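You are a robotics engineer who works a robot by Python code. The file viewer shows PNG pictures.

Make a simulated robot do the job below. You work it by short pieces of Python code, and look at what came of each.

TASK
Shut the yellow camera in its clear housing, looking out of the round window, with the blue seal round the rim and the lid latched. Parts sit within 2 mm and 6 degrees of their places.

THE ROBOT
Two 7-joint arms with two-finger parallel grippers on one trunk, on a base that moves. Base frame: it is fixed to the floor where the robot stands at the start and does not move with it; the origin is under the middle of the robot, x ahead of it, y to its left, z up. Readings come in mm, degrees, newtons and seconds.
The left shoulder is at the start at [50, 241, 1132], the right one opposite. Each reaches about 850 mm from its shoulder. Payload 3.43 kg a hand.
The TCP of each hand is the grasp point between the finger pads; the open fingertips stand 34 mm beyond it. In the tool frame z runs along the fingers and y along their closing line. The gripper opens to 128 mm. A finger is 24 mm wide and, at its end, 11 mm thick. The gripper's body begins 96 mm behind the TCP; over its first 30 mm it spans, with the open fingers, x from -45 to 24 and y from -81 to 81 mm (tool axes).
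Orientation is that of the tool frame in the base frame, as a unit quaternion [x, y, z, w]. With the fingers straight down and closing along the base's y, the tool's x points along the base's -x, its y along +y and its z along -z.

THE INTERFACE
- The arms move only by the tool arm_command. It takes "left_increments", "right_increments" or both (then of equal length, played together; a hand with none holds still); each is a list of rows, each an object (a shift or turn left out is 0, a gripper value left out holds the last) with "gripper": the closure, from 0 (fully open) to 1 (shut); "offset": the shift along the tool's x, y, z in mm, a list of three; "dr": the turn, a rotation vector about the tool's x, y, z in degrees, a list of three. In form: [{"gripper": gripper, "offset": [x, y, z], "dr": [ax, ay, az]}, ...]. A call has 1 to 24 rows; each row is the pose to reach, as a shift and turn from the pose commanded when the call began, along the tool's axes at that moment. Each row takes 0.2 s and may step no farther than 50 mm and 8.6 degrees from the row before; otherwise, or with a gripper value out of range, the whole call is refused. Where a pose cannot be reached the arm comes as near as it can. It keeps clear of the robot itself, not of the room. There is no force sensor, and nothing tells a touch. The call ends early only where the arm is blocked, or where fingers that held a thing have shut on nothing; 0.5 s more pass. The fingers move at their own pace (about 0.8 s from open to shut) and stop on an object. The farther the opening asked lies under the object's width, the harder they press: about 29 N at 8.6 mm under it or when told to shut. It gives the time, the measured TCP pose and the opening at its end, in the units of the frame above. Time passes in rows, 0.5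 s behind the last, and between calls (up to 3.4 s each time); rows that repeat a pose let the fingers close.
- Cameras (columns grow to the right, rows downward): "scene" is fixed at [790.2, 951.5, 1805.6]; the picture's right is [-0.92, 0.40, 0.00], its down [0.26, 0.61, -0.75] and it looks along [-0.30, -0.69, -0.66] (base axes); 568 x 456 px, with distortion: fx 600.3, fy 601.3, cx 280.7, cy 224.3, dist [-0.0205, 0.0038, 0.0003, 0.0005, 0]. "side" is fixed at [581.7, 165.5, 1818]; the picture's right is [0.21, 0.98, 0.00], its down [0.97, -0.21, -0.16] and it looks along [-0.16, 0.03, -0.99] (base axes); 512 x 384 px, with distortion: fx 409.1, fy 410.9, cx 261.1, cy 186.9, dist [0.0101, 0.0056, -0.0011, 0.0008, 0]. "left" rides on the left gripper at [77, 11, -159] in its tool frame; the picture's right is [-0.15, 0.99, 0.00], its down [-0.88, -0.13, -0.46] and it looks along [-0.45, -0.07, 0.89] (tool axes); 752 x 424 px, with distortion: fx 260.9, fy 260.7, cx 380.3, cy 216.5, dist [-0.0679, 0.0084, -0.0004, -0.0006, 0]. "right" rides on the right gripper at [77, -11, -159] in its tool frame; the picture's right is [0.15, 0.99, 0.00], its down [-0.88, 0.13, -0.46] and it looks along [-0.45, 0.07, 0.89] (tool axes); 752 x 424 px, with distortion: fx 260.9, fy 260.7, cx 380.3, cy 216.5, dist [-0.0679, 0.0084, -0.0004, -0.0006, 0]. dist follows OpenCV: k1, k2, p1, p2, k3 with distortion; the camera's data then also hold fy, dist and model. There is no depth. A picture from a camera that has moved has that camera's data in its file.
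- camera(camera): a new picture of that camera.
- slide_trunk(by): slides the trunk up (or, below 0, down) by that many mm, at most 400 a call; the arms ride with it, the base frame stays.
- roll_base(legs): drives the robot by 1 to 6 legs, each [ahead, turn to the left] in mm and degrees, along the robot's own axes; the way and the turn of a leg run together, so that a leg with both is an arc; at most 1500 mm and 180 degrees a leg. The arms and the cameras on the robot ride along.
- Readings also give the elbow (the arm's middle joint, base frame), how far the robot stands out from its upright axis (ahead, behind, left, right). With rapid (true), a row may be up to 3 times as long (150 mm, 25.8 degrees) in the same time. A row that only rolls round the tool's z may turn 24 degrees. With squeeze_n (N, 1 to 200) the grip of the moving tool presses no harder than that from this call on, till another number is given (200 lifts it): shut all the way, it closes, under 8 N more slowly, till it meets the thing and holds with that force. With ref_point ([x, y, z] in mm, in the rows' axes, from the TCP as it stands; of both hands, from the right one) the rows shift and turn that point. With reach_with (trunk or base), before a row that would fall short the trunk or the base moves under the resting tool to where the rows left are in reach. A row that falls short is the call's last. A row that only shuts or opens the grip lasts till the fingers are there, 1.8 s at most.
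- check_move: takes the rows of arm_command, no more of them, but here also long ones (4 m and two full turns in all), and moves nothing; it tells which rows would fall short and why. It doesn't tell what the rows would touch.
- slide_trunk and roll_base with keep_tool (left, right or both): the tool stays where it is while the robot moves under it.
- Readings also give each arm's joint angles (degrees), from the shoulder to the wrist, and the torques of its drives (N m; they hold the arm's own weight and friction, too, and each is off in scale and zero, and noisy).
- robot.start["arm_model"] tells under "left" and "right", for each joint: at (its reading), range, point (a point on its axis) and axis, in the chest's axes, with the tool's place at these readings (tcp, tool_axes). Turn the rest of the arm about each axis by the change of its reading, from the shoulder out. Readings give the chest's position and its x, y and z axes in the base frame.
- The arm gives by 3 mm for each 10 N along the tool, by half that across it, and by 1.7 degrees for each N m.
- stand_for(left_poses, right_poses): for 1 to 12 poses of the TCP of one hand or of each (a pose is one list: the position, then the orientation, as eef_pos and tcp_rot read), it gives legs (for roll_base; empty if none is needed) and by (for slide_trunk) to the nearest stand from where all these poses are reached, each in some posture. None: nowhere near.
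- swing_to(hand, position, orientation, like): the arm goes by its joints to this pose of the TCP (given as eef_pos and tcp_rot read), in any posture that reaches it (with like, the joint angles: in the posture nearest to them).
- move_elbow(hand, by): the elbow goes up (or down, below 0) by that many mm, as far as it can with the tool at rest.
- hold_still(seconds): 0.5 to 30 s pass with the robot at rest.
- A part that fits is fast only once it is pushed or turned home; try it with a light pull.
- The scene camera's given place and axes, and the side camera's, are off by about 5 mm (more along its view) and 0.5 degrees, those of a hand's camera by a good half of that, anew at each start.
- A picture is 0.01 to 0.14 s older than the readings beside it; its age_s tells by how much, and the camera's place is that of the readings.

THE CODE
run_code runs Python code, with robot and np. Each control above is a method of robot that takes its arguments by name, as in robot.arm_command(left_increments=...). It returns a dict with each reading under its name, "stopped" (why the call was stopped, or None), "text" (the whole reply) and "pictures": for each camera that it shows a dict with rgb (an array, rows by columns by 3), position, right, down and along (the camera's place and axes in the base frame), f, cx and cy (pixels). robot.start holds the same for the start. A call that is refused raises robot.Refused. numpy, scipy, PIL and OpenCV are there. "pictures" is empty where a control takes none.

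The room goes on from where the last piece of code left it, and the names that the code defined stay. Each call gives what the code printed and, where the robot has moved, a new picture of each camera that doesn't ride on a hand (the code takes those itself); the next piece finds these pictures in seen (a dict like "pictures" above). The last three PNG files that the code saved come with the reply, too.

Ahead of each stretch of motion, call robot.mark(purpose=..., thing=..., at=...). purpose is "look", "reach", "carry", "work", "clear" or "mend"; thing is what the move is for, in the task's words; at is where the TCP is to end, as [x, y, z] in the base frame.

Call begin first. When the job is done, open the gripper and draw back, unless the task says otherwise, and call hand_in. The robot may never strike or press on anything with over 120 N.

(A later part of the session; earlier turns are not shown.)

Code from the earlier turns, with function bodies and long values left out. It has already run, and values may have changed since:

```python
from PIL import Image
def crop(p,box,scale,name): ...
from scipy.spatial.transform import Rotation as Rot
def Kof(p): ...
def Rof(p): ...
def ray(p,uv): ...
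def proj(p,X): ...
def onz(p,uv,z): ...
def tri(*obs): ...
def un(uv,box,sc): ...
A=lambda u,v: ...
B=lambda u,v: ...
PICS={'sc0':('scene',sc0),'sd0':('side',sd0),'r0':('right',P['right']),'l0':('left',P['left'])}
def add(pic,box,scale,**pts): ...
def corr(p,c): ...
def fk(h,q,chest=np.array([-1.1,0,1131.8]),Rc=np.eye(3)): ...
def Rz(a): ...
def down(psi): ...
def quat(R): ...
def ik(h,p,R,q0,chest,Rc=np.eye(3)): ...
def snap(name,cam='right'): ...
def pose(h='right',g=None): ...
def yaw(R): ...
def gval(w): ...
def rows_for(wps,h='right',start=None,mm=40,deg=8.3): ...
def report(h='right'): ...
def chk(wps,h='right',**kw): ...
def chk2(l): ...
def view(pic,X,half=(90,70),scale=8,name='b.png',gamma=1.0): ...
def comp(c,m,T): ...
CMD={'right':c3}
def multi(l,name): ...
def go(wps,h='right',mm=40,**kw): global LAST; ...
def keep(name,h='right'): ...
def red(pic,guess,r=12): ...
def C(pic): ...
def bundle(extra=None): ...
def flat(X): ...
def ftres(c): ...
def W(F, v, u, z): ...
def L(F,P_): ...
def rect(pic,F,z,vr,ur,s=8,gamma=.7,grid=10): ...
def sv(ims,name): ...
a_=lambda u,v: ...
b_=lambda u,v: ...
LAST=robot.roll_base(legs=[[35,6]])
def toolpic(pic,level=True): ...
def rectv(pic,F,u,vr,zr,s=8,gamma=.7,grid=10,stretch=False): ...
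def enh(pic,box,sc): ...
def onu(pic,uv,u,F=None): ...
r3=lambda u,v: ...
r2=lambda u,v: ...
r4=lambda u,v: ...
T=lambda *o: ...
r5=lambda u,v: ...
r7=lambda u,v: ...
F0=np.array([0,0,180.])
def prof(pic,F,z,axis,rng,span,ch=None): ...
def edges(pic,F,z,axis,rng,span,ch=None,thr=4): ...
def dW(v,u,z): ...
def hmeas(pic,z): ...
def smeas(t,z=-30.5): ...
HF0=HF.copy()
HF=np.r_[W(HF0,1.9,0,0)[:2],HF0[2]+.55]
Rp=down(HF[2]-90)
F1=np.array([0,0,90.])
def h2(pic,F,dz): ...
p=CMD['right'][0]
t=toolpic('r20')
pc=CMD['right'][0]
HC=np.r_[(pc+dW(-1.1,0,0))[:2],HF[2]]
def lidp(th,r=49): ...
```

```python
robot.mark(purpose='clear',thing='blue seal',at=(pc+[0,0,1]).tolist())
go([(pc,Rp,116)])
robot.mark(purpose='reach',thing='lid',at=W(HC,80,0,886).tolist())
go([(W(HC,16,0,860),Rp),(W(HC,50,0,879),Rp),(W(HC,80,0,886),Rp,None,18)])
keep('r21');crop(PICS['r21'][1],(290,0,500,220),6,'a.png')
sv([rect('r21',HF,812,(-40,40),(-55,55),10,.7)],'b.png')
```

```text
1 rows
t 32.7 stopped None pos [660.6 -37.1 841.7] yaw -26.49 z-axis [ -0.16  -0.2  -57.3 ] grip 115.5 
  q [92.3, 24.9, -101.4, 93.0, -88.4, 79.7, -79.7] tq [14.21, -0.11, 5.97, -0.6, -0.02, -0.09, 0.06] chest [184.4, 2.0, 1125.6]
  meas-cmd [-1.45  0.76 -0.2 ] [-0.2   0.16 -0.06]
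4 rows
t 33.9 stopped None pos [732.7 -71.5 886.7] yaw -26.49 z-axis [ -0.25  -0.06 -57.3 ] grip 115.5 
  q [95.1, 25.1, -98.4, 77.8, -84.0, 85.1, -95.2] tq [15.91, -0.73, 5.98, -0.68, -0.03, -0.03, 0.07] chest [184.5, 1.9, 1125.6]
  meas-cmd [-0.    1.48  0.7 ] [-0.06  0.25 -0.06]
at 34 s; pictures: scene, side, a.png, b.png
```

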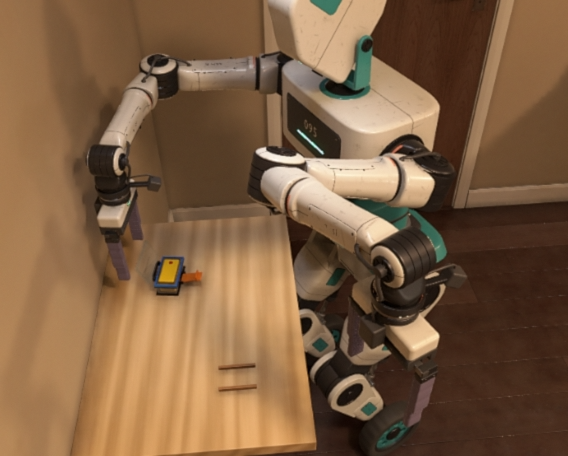

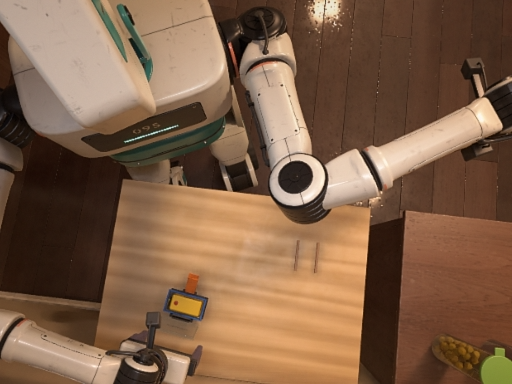

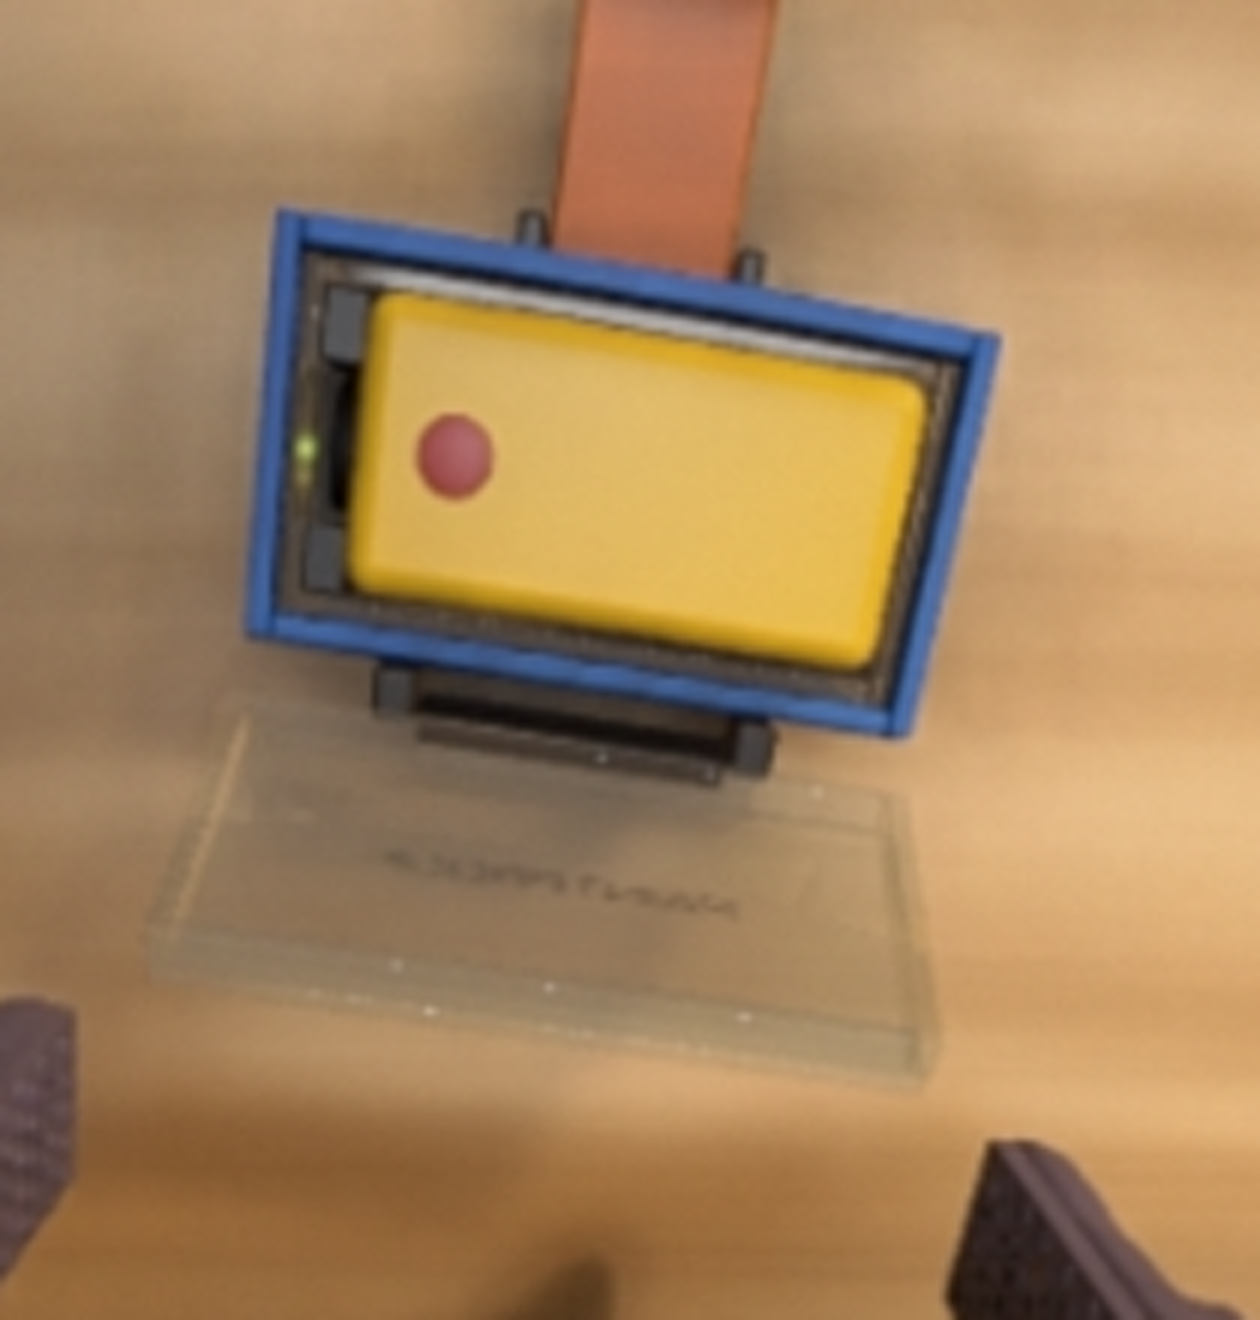

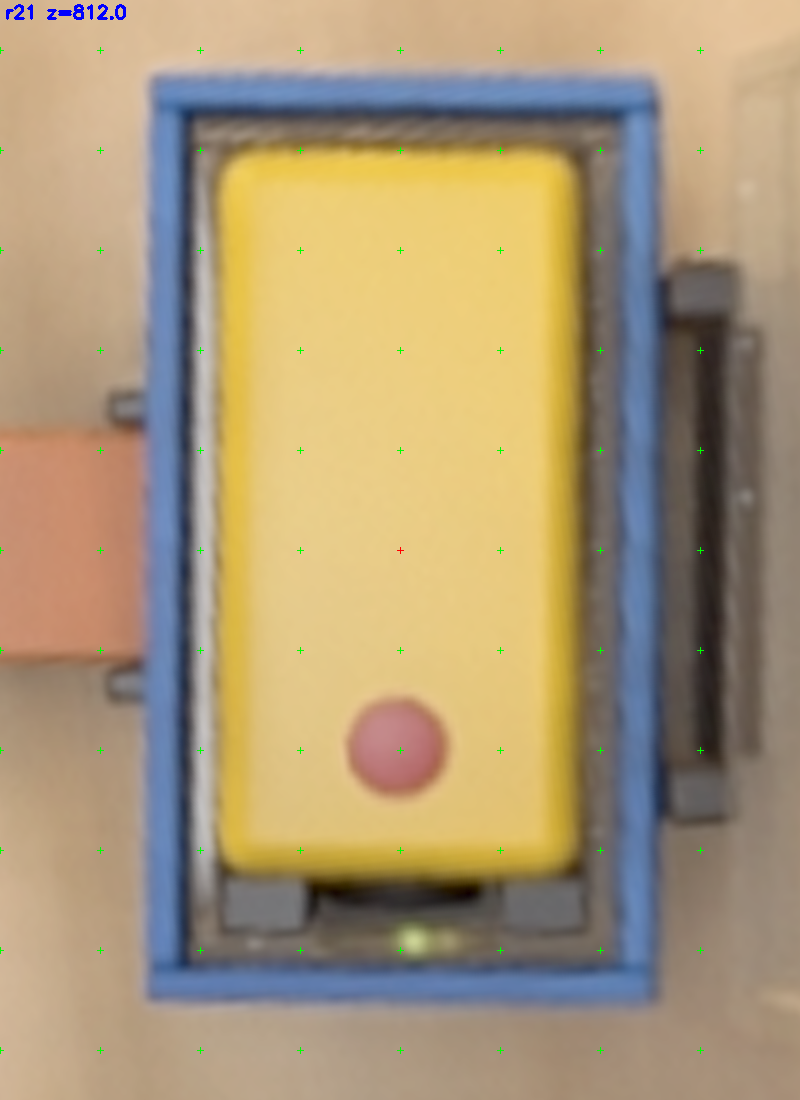

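```python
robot.mark(purpose='work',thing='lid',at=lidp(180).tolist())
go([(CMD['right'][0],Rp,56),(W(HC,71,0,887),Rp),(lidp(80,47),Rp),(lidp(92,47),Rp),(lidp(106,47),Rp),(lidp(120,47),Rp),(lidp(134,48),Rp),(lidp(148,49),Rp),(lidp(160,49),Rp),(lidp(168,50),Rp)])
keep('r22');crop(PICS['r22'][1],(280,70,480,280),6,'a.png')
g=snap('sc22','scene');crop(PICS['sc22'][1],(130,235,215,305),12,'b.png')
```

```text
10 rows
t 40.5 stopped None pos [655.2 -34.5 865.5] yaw -26.13 z-axis [ -0.03  -0.11 -57.3 ] grip 55.4 
  q [94.5, 25.2, -100.4, 94.5, -86.6, 81.5, -79.1] tq [14.19, -0.18, 6.22, -0.69, 0.1, -0.06, -0.01] chest [185.1, 1.9, 1127.2]
  meas-cmd [-2.79  1.34  0.31] [-0.11  0.03  0.3 ]
at 41 s; pictures: scene, side, a.png, b.png
```

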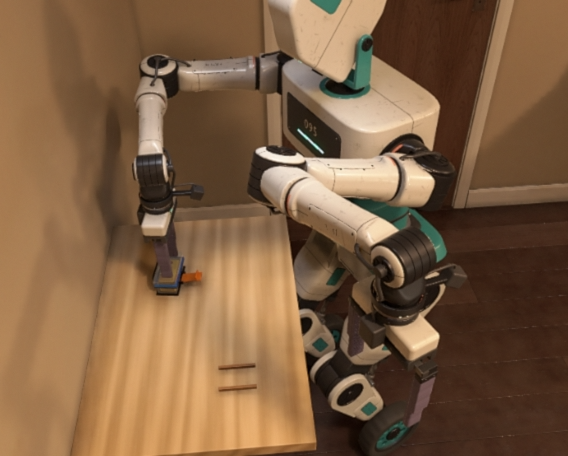

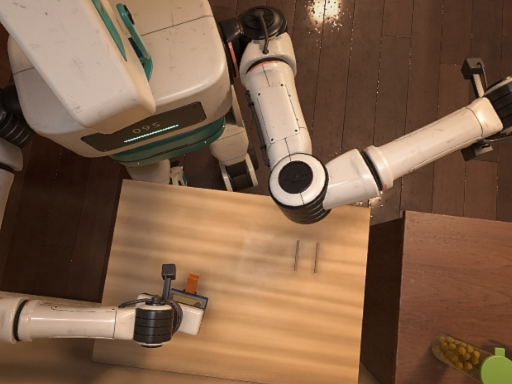

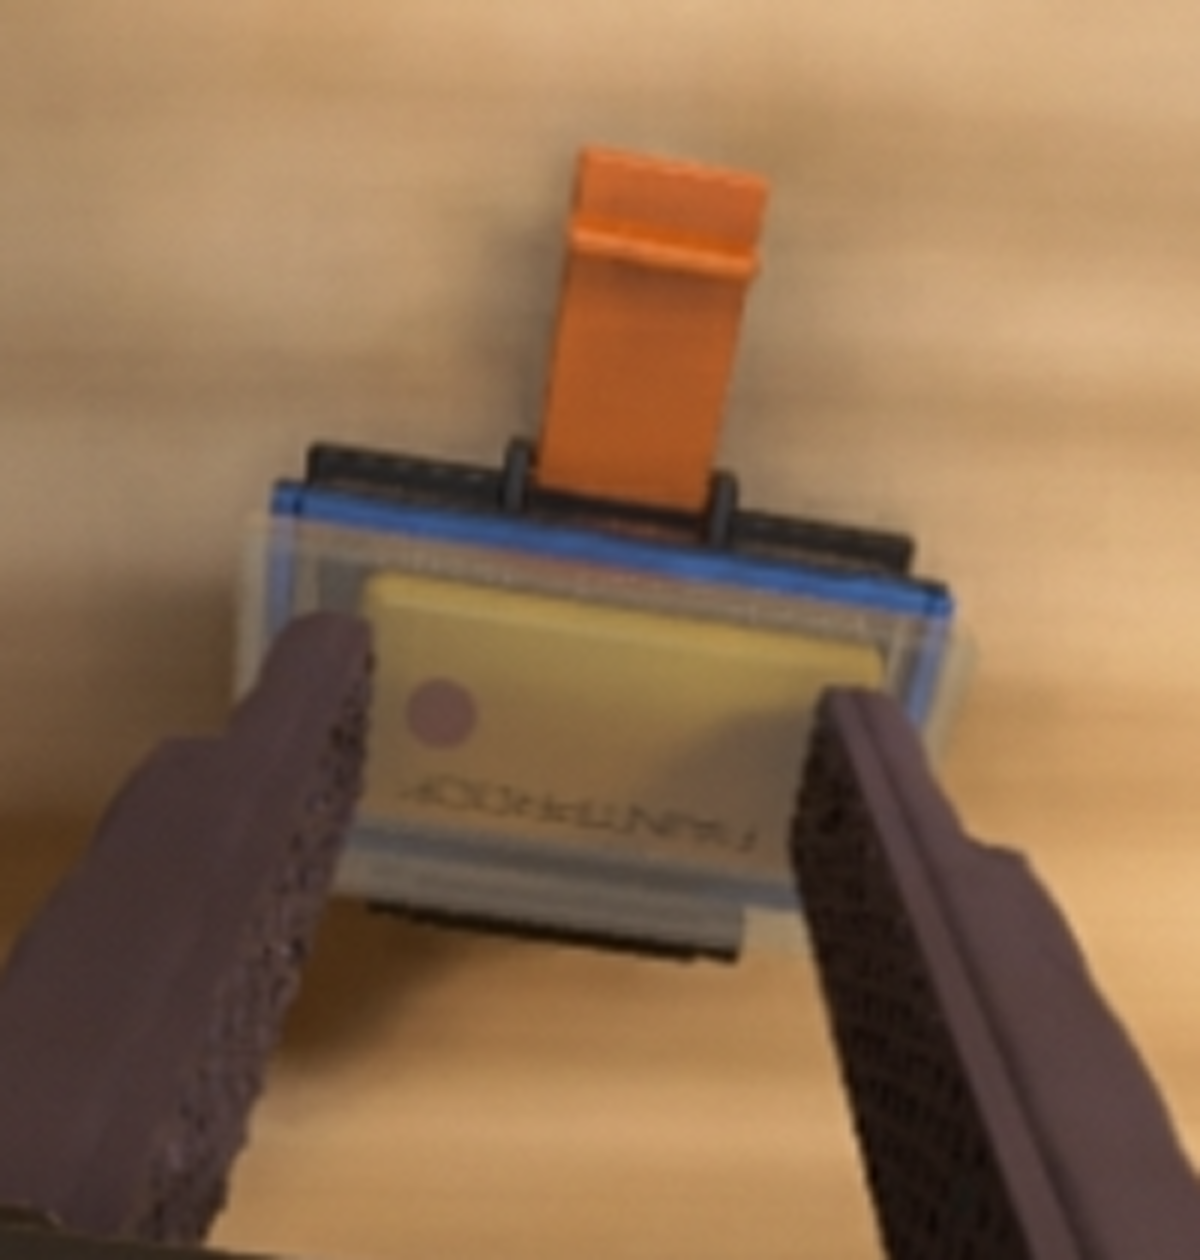

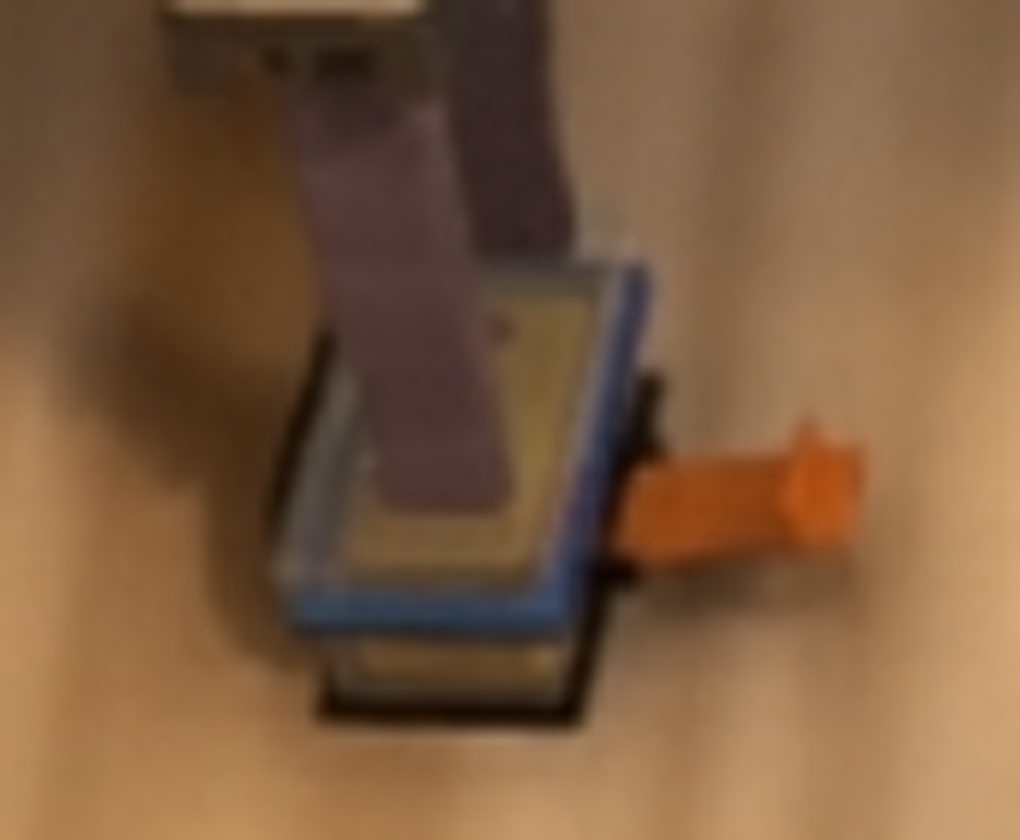

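```python
keep('r23')
go([(W(HC,-4,0,859),Rp),(W(HC,-4.5,0,854.5),Rp,None,2.5)])
keep('r24');multi([('r23',(300,85,470,255),5),('r24',(300,85,470,255),5)],'a.png')
g=snap('sc24','scene');crop(PICS['sc24'][1],(130,235,215,305),12,'b.png')
```

```text
3 rows
t 41.3 stopped None pos [654.8 -34.2 858.1] yaw -26.13 z-axis [  0.    0.  -57.3] grip 55.0 
  q [93.8, 25.1, -100.7, 94.5, -87.3, 80.7, -78.9] tq [10.71, -1.41, 4.23, -1.23, -0.15, -0.62, 0.02] chest [184.6, 1.8, 1127.4]
  meas-cmd [-2.23  1.17  3.6 ] [0.  0.  0.3]
at 41 s; pictures: scene, side, a.png, b.png
```

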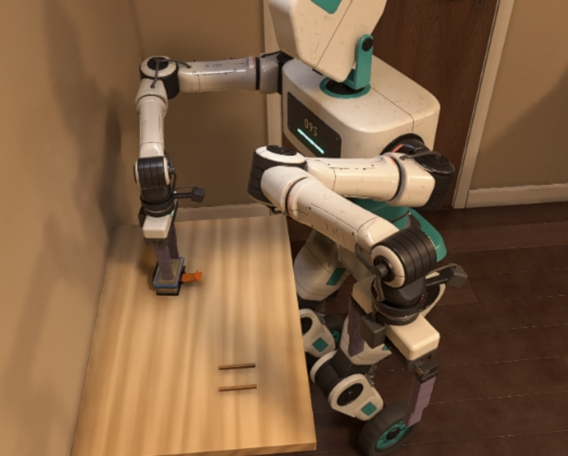

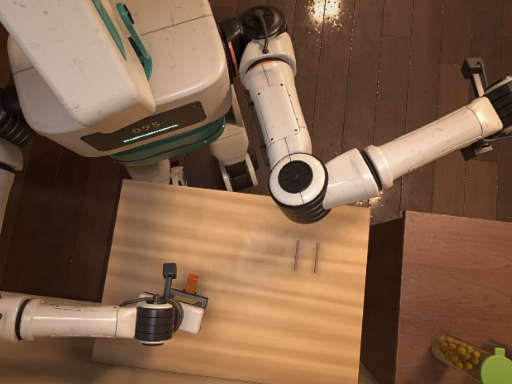

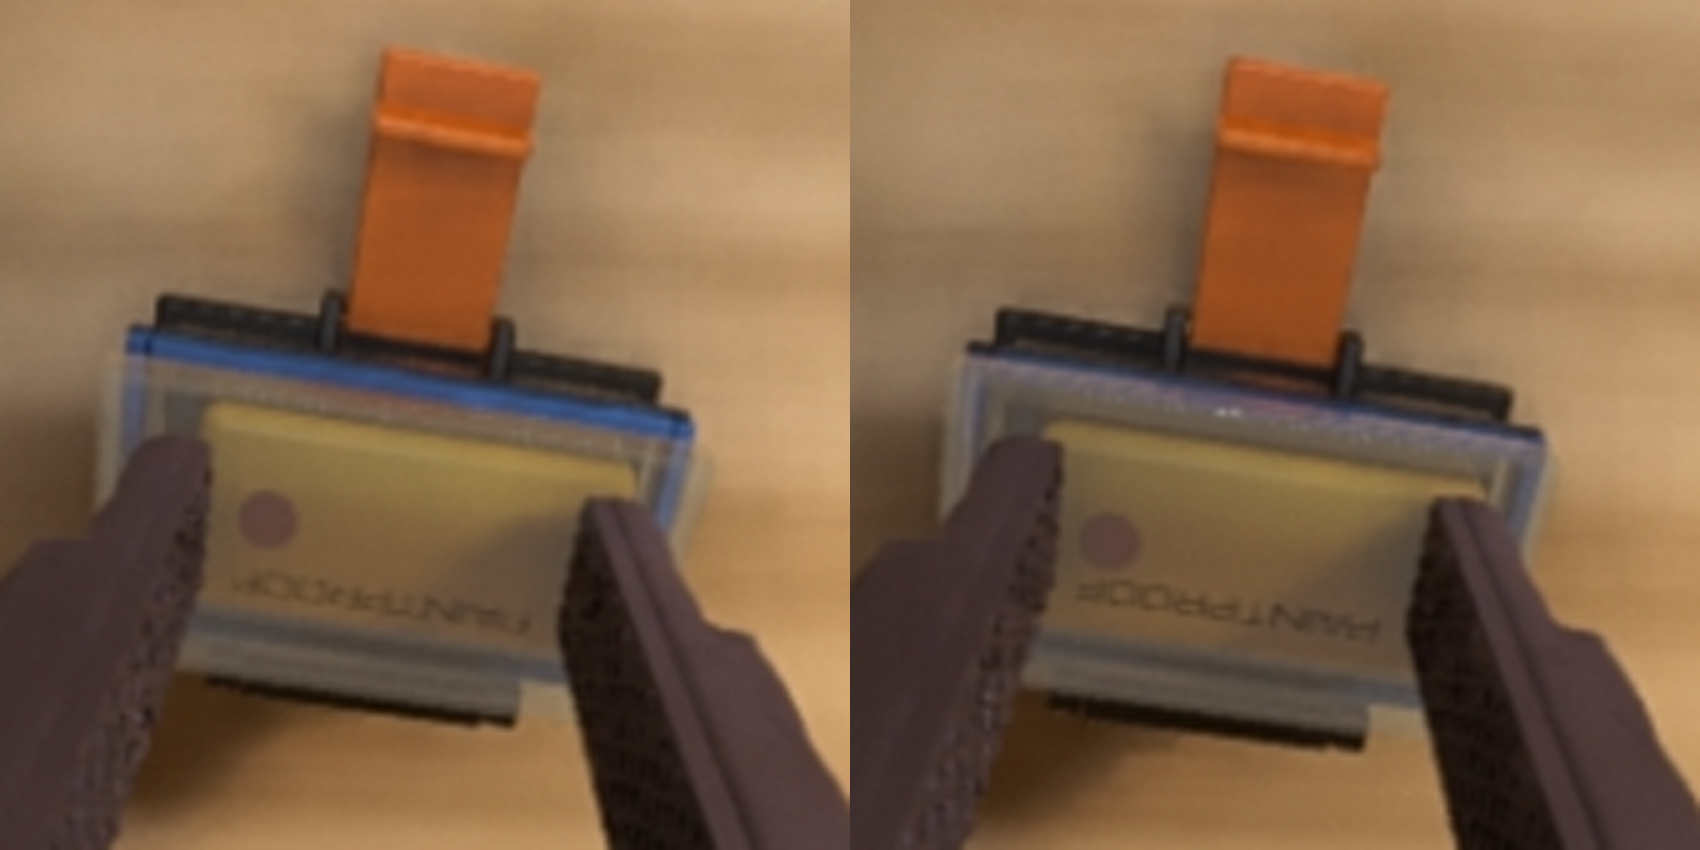

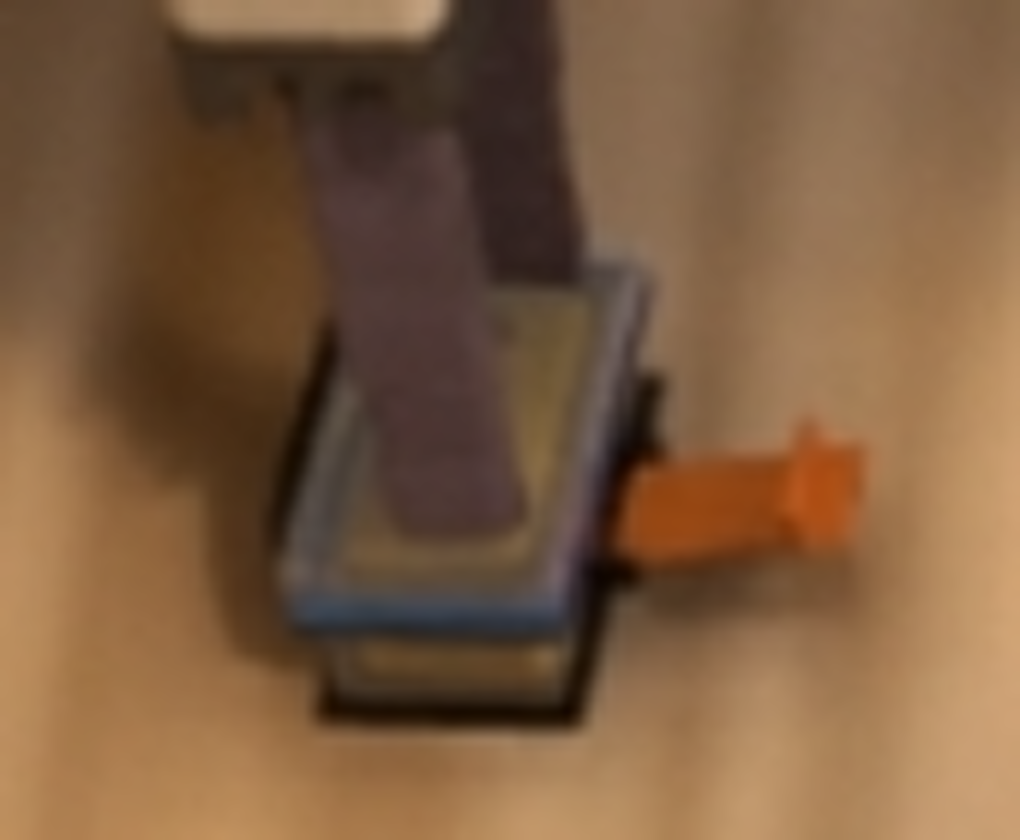

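```python
def rays_v(pic,F,span,rng,z0,ch=None,thr=8):
    c=L(F,C(pic)['position']);e=edges(pic,F,z0,'v',rng,span,ch,thr)
    print(pic,c,[(v,g,round((v-c[0])/(c[2]-z0),3)) for v,g in e])
sv([np.rot90(rect(p,F,792,(-82,-8),(-22,22),8,.7),-1) for p,F in(('r16',HF),('r2',HF0),('r17',HF),('r5',HF0))],'a.png')
sv([np.rot90(rect(p,F,792,(-88,-14),(-22,22),8,.7),-1) for p,F in(('r7',HF0),('r6',HF0),('r14',HF),('r21',HF))],'b.png')
multi([('r16',(505,195,705,375),7)],'c.png')
for p,F in(('r16',HF),('r2',HF0),('r17',HF),('r5',HF0),('r7',HF0),('r14',HF)): rays_v(p,F,(-8,4),(-82,-20),792,[1,0,0],7)
```

```text
r16 [-218.14  -25.08  969.97] [(-81.25, -15, np.float64(0.769)), (-68.95, 40, np.float64(0.838)), (-67.5, 29, np.float64(0.846)), (-65.4, -20, np.float64(0.858)), (-59.55, -9, np.float64(0.891)), (-50.45, 21, np.float64(0.942)), (-48.2, -23, np.float64(0.955)), (-27.55, -38, np.float64(1.071)), (-24.25, -7, np.float64(1.089))]
r2 [-104.54    1.17 1069.47] [(-72.8, 14, np.float64(0.114)), (-71.2, -9, np.float64(0.12)), (-62.2, 18, np.float64(0.153)), (-59.8, -26, np.float64(0.161)), (-27.55, -56, np.float64(0.277)), (-24.8, 24, np.float64(0.287)), (-22.6, -9, np.float64(0.295)), (-20.8, -7, np.float64(0.302))]
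r17 [ -72.01   -7.67 1008.46] [(-74.75, 13, np.float64(-0.013)), (-73.55, 14, np.float64(-0.007)), (-72.4, -14, np.float64(-0.002)), (-68.95, -7, np.float64(0.014)), (-65.55, 19, np.float64(0.03)), (-63.8, 14, np.float64(0.038)), (-61.25, -36, np.float64(0.05)), (-27.8, -40, np.float64(0.204)), (-24.5, 21, np.float64(0.219)), (-23.2, -9, np.float64(0.225)), (-21.85, -9, np.float64(0.232))]
r5 [ -61.88   47.04 1012.27] [(-73.95, 22, np.float64(-0.055)), (-72.55, -27, np.float64(-0.048)), (-65.1, 41, np.float64(-0.015)), (-63.0, -23, np.float64(-0.005)), (-60.5, -43, np.float64(0.006)), (-34.25, -7, np.float64(0.125)), (-33.45, -8, np.float64(0.129)), (-32.55, -9, np.float64(0.133)), (-31.65, -9, np.float64(0.137)), (-30.9, -9, np.float64(0.141)), (-30.0, -9, np.float64(0.145)), (-29.05, -9, np.float64(0.149)), (-28.2, -10, np.float64(0.153)), (-27.4, -11, np.float64(0.157)), (-27.0, -11, np.float64(0.158))]
r7 [  14.79  102.54 1011.69] [(-69.4, 16, np.float64(-0.383)), (-66.6, -59, np.float64(-0.37)), (-64.45, 7, np.float64(-0.361)), (-62.5, 15, np.float64(-0.352)), (-29.1, -78, np.float64(-0.2)), (-25.5, 12, np.float64(-0.183)), (-24.15, -7, np.float64(-0.177)), (-22.35, -9, np.float64(-0.169))]
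r14 [  -9.79   76.31 1003.38] [(-64.5, -52, np.float64(-0.259)), (-62.5, 8, np.float64(-0.249)), (-59.85, 10, np.float64(-0.237)), (-23.95, -19, np.float64(-0.067)), (-22.1, 25, np.float64(-0.058)), (-20.55, -7, np.float64(-0.051))]
at 41 s; pictures: a.png, b.png, c.png
```

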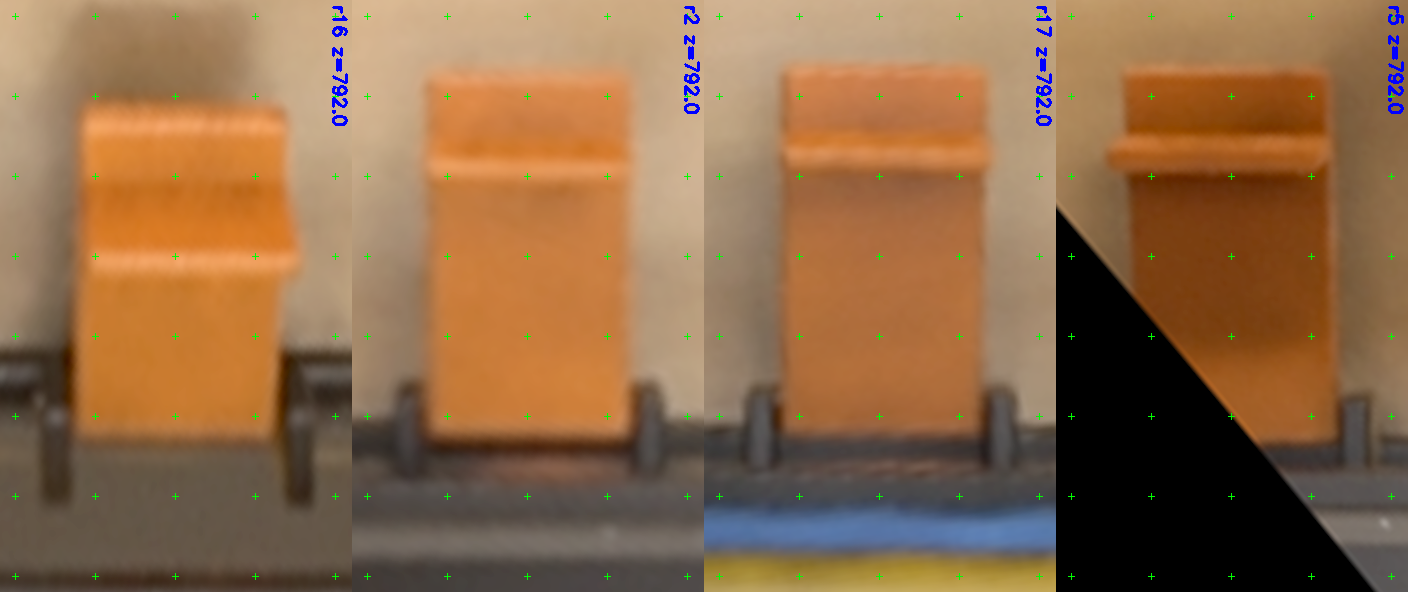

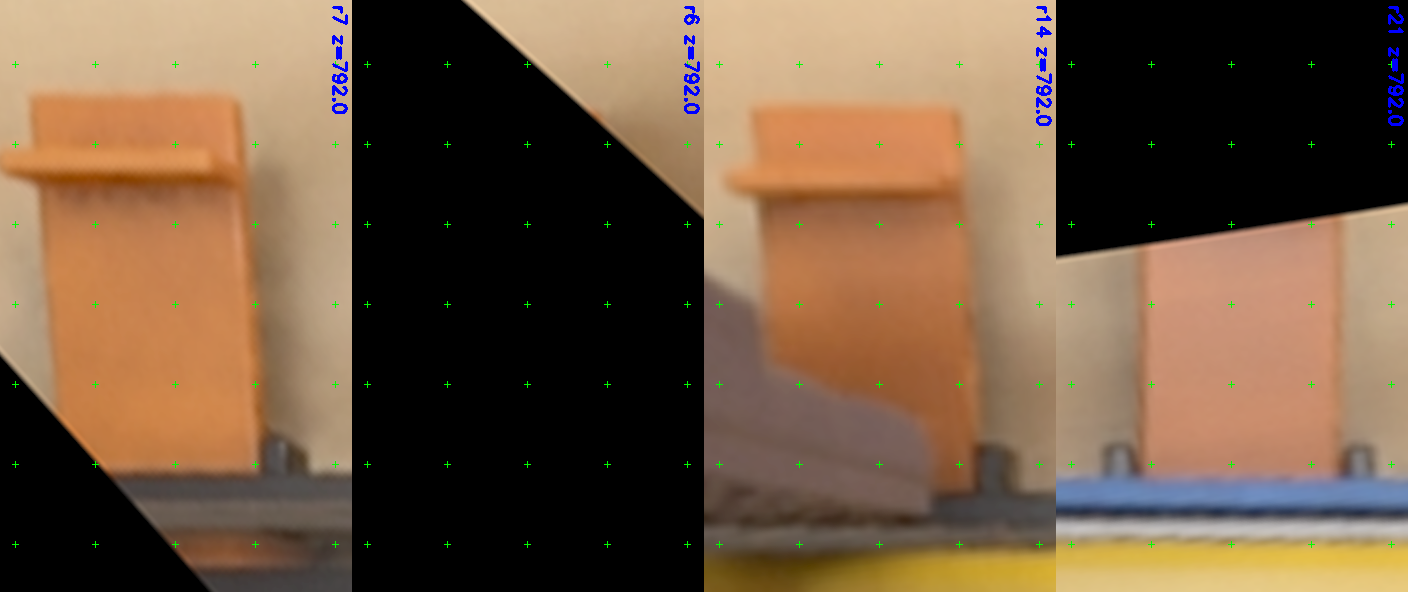

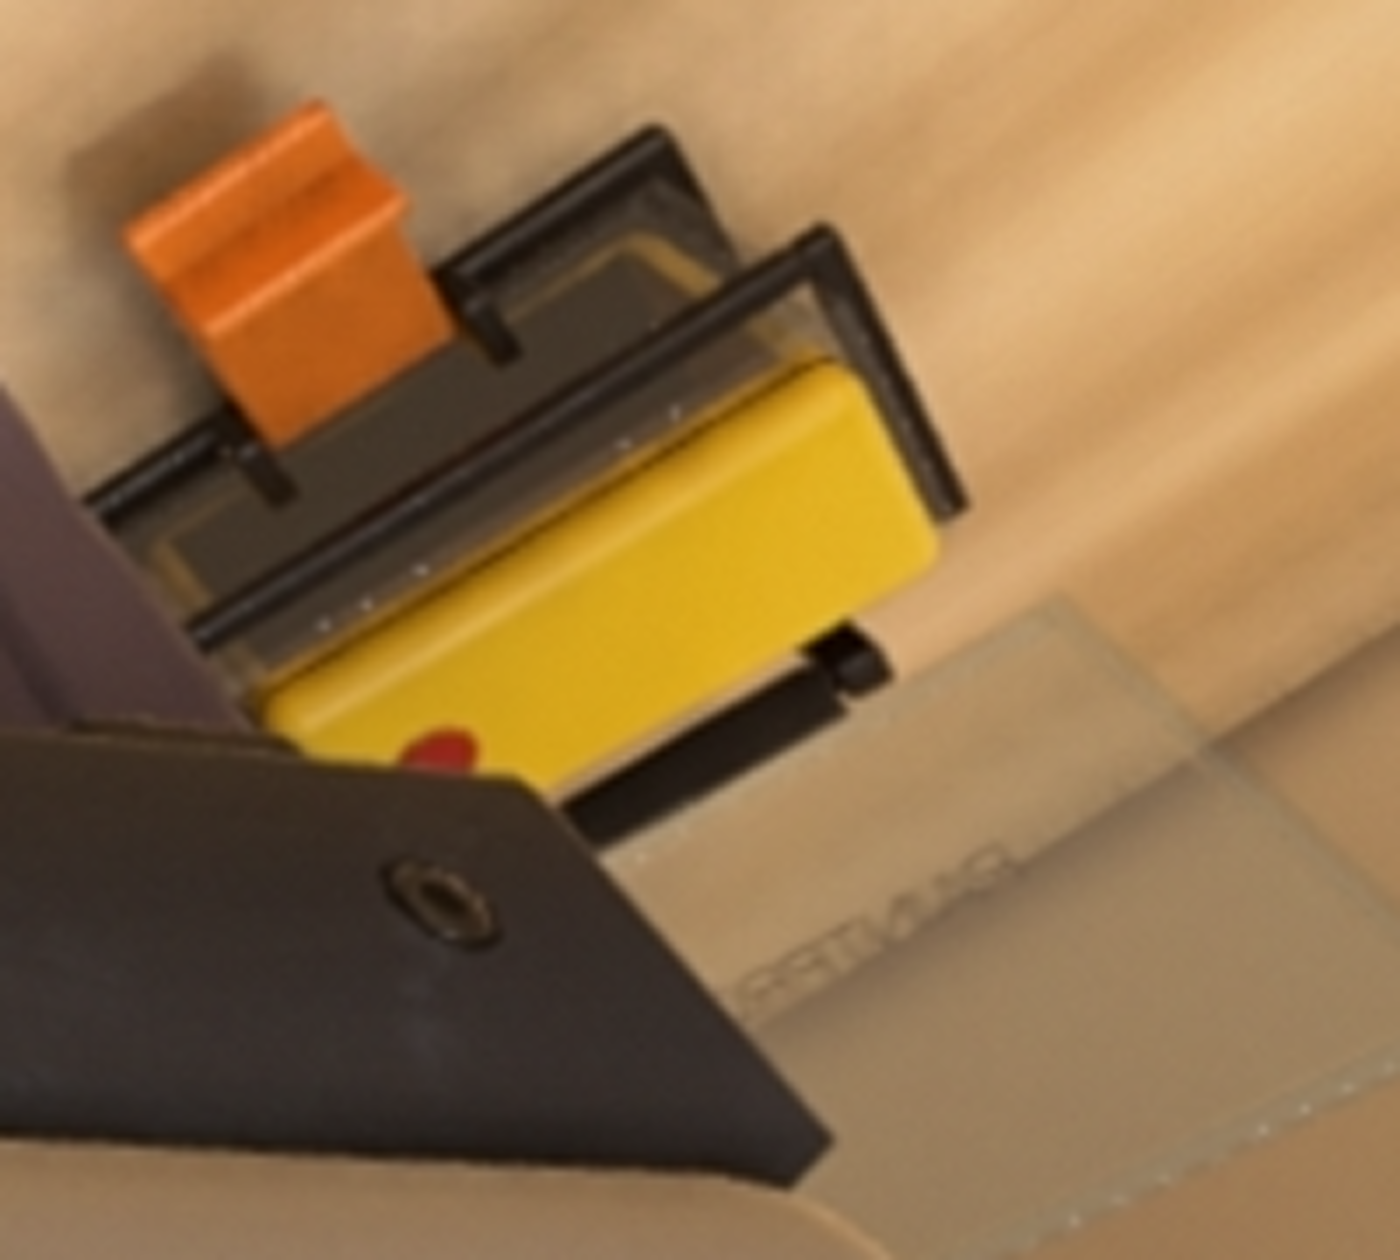

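```python
HL=HF+np.array([1.8,-0.6,0])
def kp(v,z,al,w=100):
    R=down(HL[2]-180)@Rot.from_euler('x',-al,degrees=True).as_matrix()
    return W(HL,v,0,z)-34*R[:,2]+w/2*R[:,1],R
pp,RR=kp(-76,789,30);print(L(HL,pp),L(HL,pp+RR[:,2])-L(HL,pp),L(HL,pp+RR[:,1])-L(HL,pp))
path=[(W(HC,-6,0,868),down(-32)),(*kp(-82,826,28),100),(*kp(-80,803,30),100),(*kp(-76,790,30),100,8)]
chk(path,start=CMD['right'])
```

```text
[-49.7    0.   843.44] [ 0.5   0.   -0.87] [0.87 0.   0.5 ]
every row is in reach
at 41 s; pictures: scene, side
```

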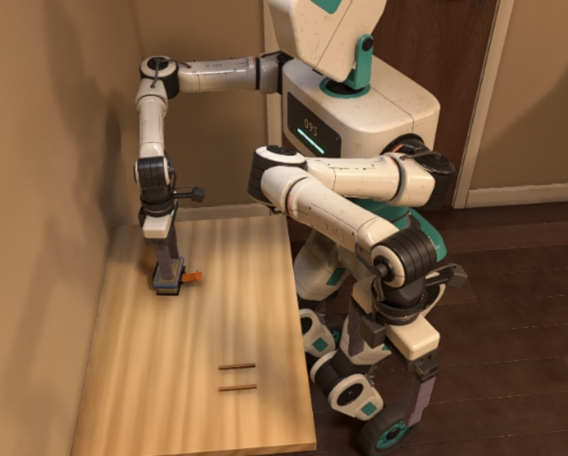

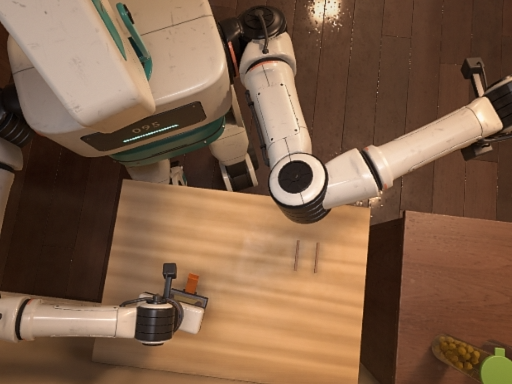

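```python
path=[(W(HC,-4.5,0,865),Rp),(W(HC,-10,0,874),down(-34),100),(*kp(-82,824,28),100),(*kp(-80,803,30),100),(*kp(-76,790,30),100,8)]
p0,R0=CMD['right']
for row in rows_for(path,start=CMD['right']):
    R=R0@Rot.from_rotvec(np.radians(row['dr'])).as_matrix();p=p0+R0@row['offset']
    cs=np.array([p+R@[x,y,34] for x in(-12,12) for y in(-61,-50,50,61)]);print(L(HL,cs[np.argmin(cs[:,2])]),end=' ')
robot.mark(purpose='reach',thing='latch',at=path[-1][0].tolist())
go(path)
```

```text
[  6.29 -61.62 831.  ] [ -7.35 -62.67 840.  ] [-41.01 -55.39 837.66] [-50.21 -50.45 835.26] [-58.64 -44.79 832.85] [-66.21 -38.52 830.48] [-72.86 -31.75 828.19] [-78.53 -24.6  826.04] [-83.19 -17.21 824.08] [-86.82  -9.72 822.34] [-89.44  -2.26 820.86] [-91.05   5.02 819.69] [-91.71 -12.   818.84] [-89.53 -12.   797.5 ] [-87.53 -12.   791.  ] [-85.53 -12.   784.5 ] 16 rows
t 44.9 stopped None pos [616.6 -14.6 843.6] yaw -116.17 z-axis [ 25.83 -12.58 -49.58] grip 99.7 
  q [94.6, 11.1, -109.1, 111.4, -114.3, 92.5, 45.4] tq [12.81, 0.43, 5.6, -0.46, -0.39, 0.32, -0.02] chest [184.6, 0.9, 1127.2]
  meas-cmd [-1.32  0.63 -0.84] [ 0.04 -0.12  0.31]
at 45 s; pictures: scene, side
```

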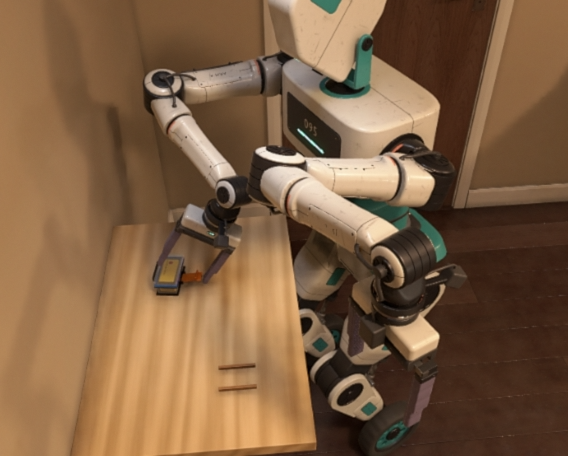

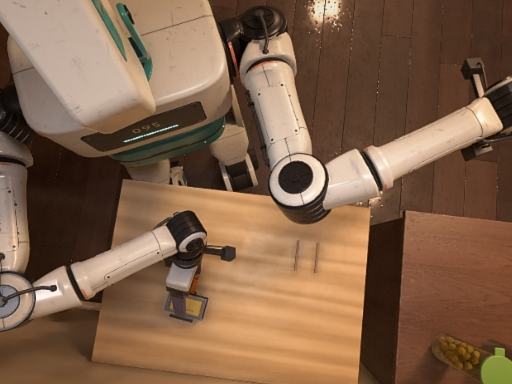

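```python
def look(n):
    keep('r%d'%n);PICS['sc%d'%n]=('scene',robot.camera(camera='scene')['pictures']['scene'])
    crop(PICS['r%d'%n][1],(260,90,500,270),6,'a.png')
    sv([rectv('r%d'%n,HF,12.3,(-90,45),(775,850),6,.8),rectv('sc%d'%n,HF,12.3,(-90,45),(775,850),6,.8)],'b.png')
    crop(PICS['sc%d'%n][1],(130,235,225,305),12,'c.png')
    p,R=pose();w=LAST['right_grip_width'];print('K',L(HF,p+R@[0,-w/2,34]),'far',L(HF,p+R@[0,w/2,34]),'cam',L(HF,C('r%d'%n)['position']))
look(25)
```

```text
K [-75.37   0.18 789.19] far [ 10.9    0.58 839.17] cam [-134.18   73.25  974.14]
at 45 s; pictures: a.png, b.png, c.png
```

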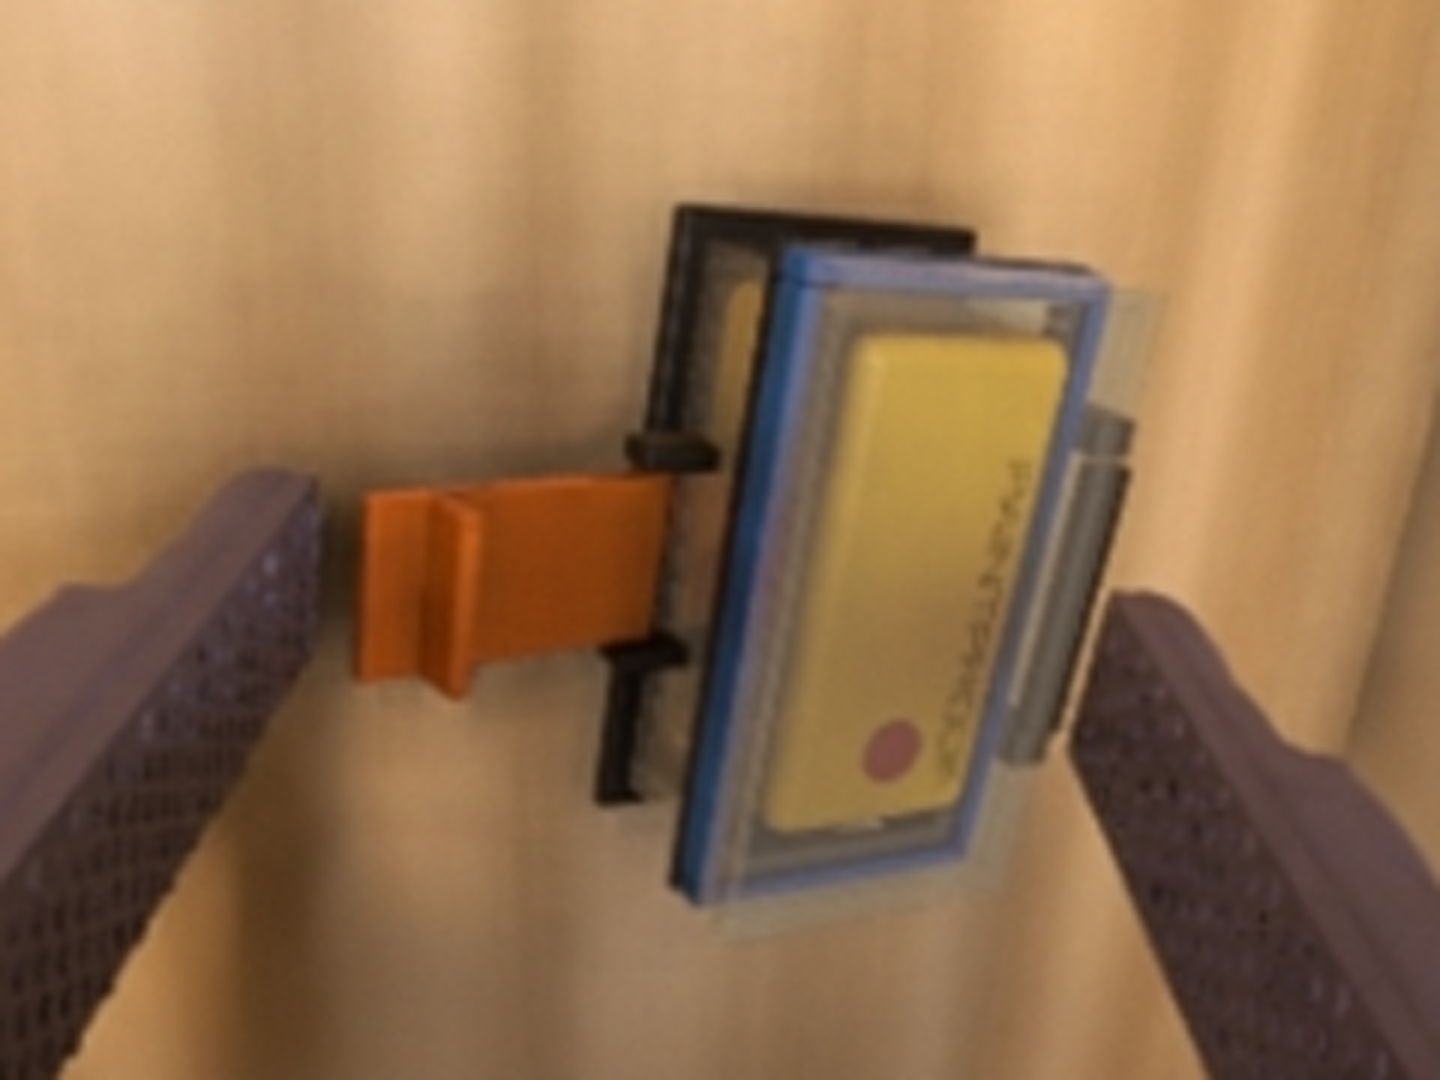

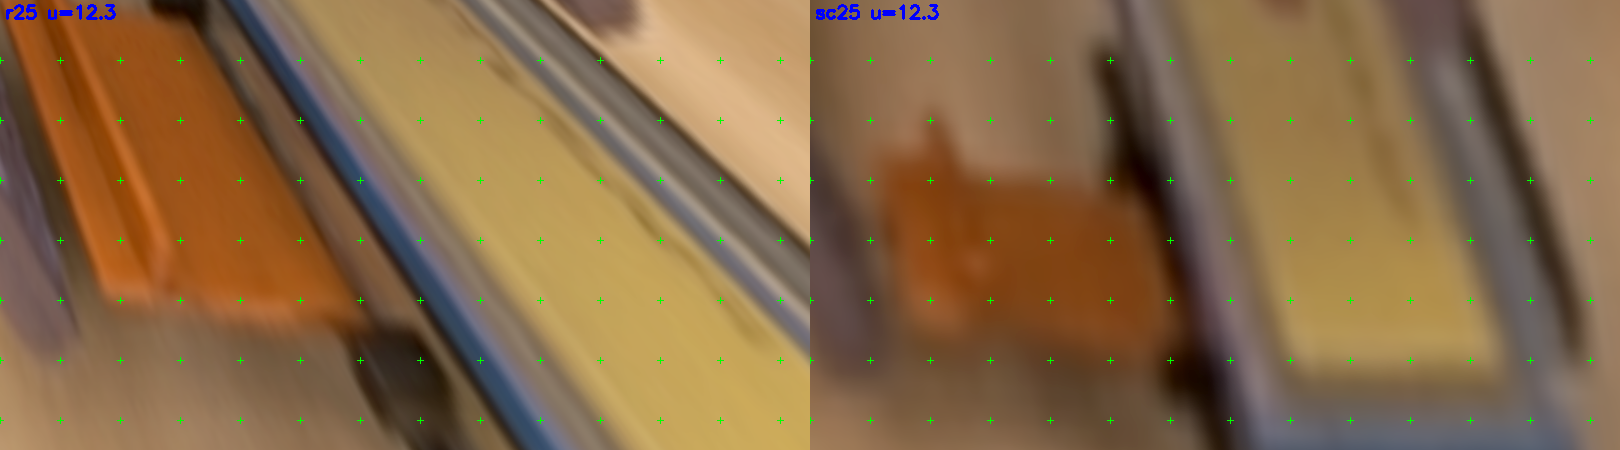

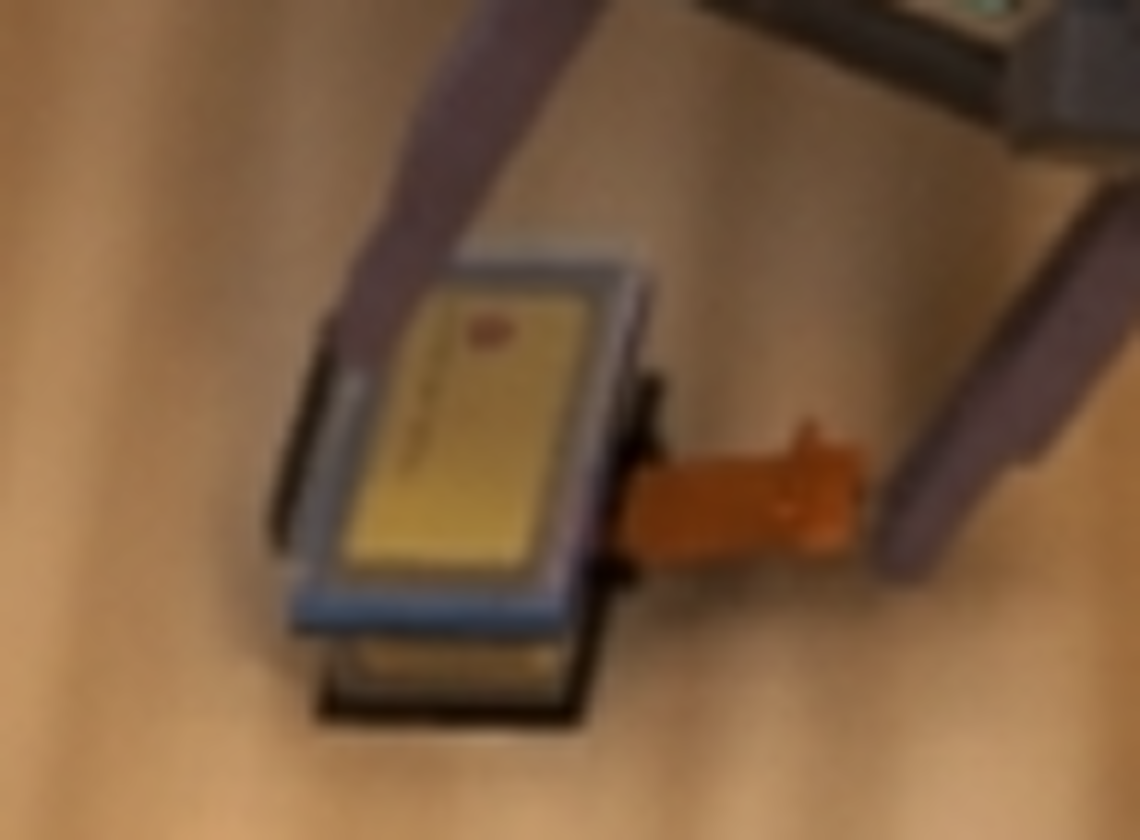

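```python
robot.mark(purpose='work',thing='latch',at=W(HL,2,0,841).tolist())
go([kp(-69.5,790.4,30),kp(-67,797.5,30),kp(-63,805,30),kp(-54.7,809.5,30)]);look(26)
```

```text
4 rows
t 46.1 stopped None pos [637.1 -25.1 862.9] yaw -116.16 z-axis [ 25.69 -12.55 -49.65] grip 99.7 
  q [96.8, 14.2, -107.7, 110.8, -112.7, 92.0, 40.9] tq [13.27, 0.09, 5.46, -0.79, -0.44, 0.34, 0.05] chest [184.6, 0.9, 1127.2]
  meas-cmd [ 0.11 -0.39 -1.04] [0.07 0.03 0.3 ]
K [-52.48  -0.13 808.56] far [ 33.92   0.28 858.31] cam [-111.74   71.69  992.52]
at 46 s; pictures: scene, side, a.png, b.png, c.png
```

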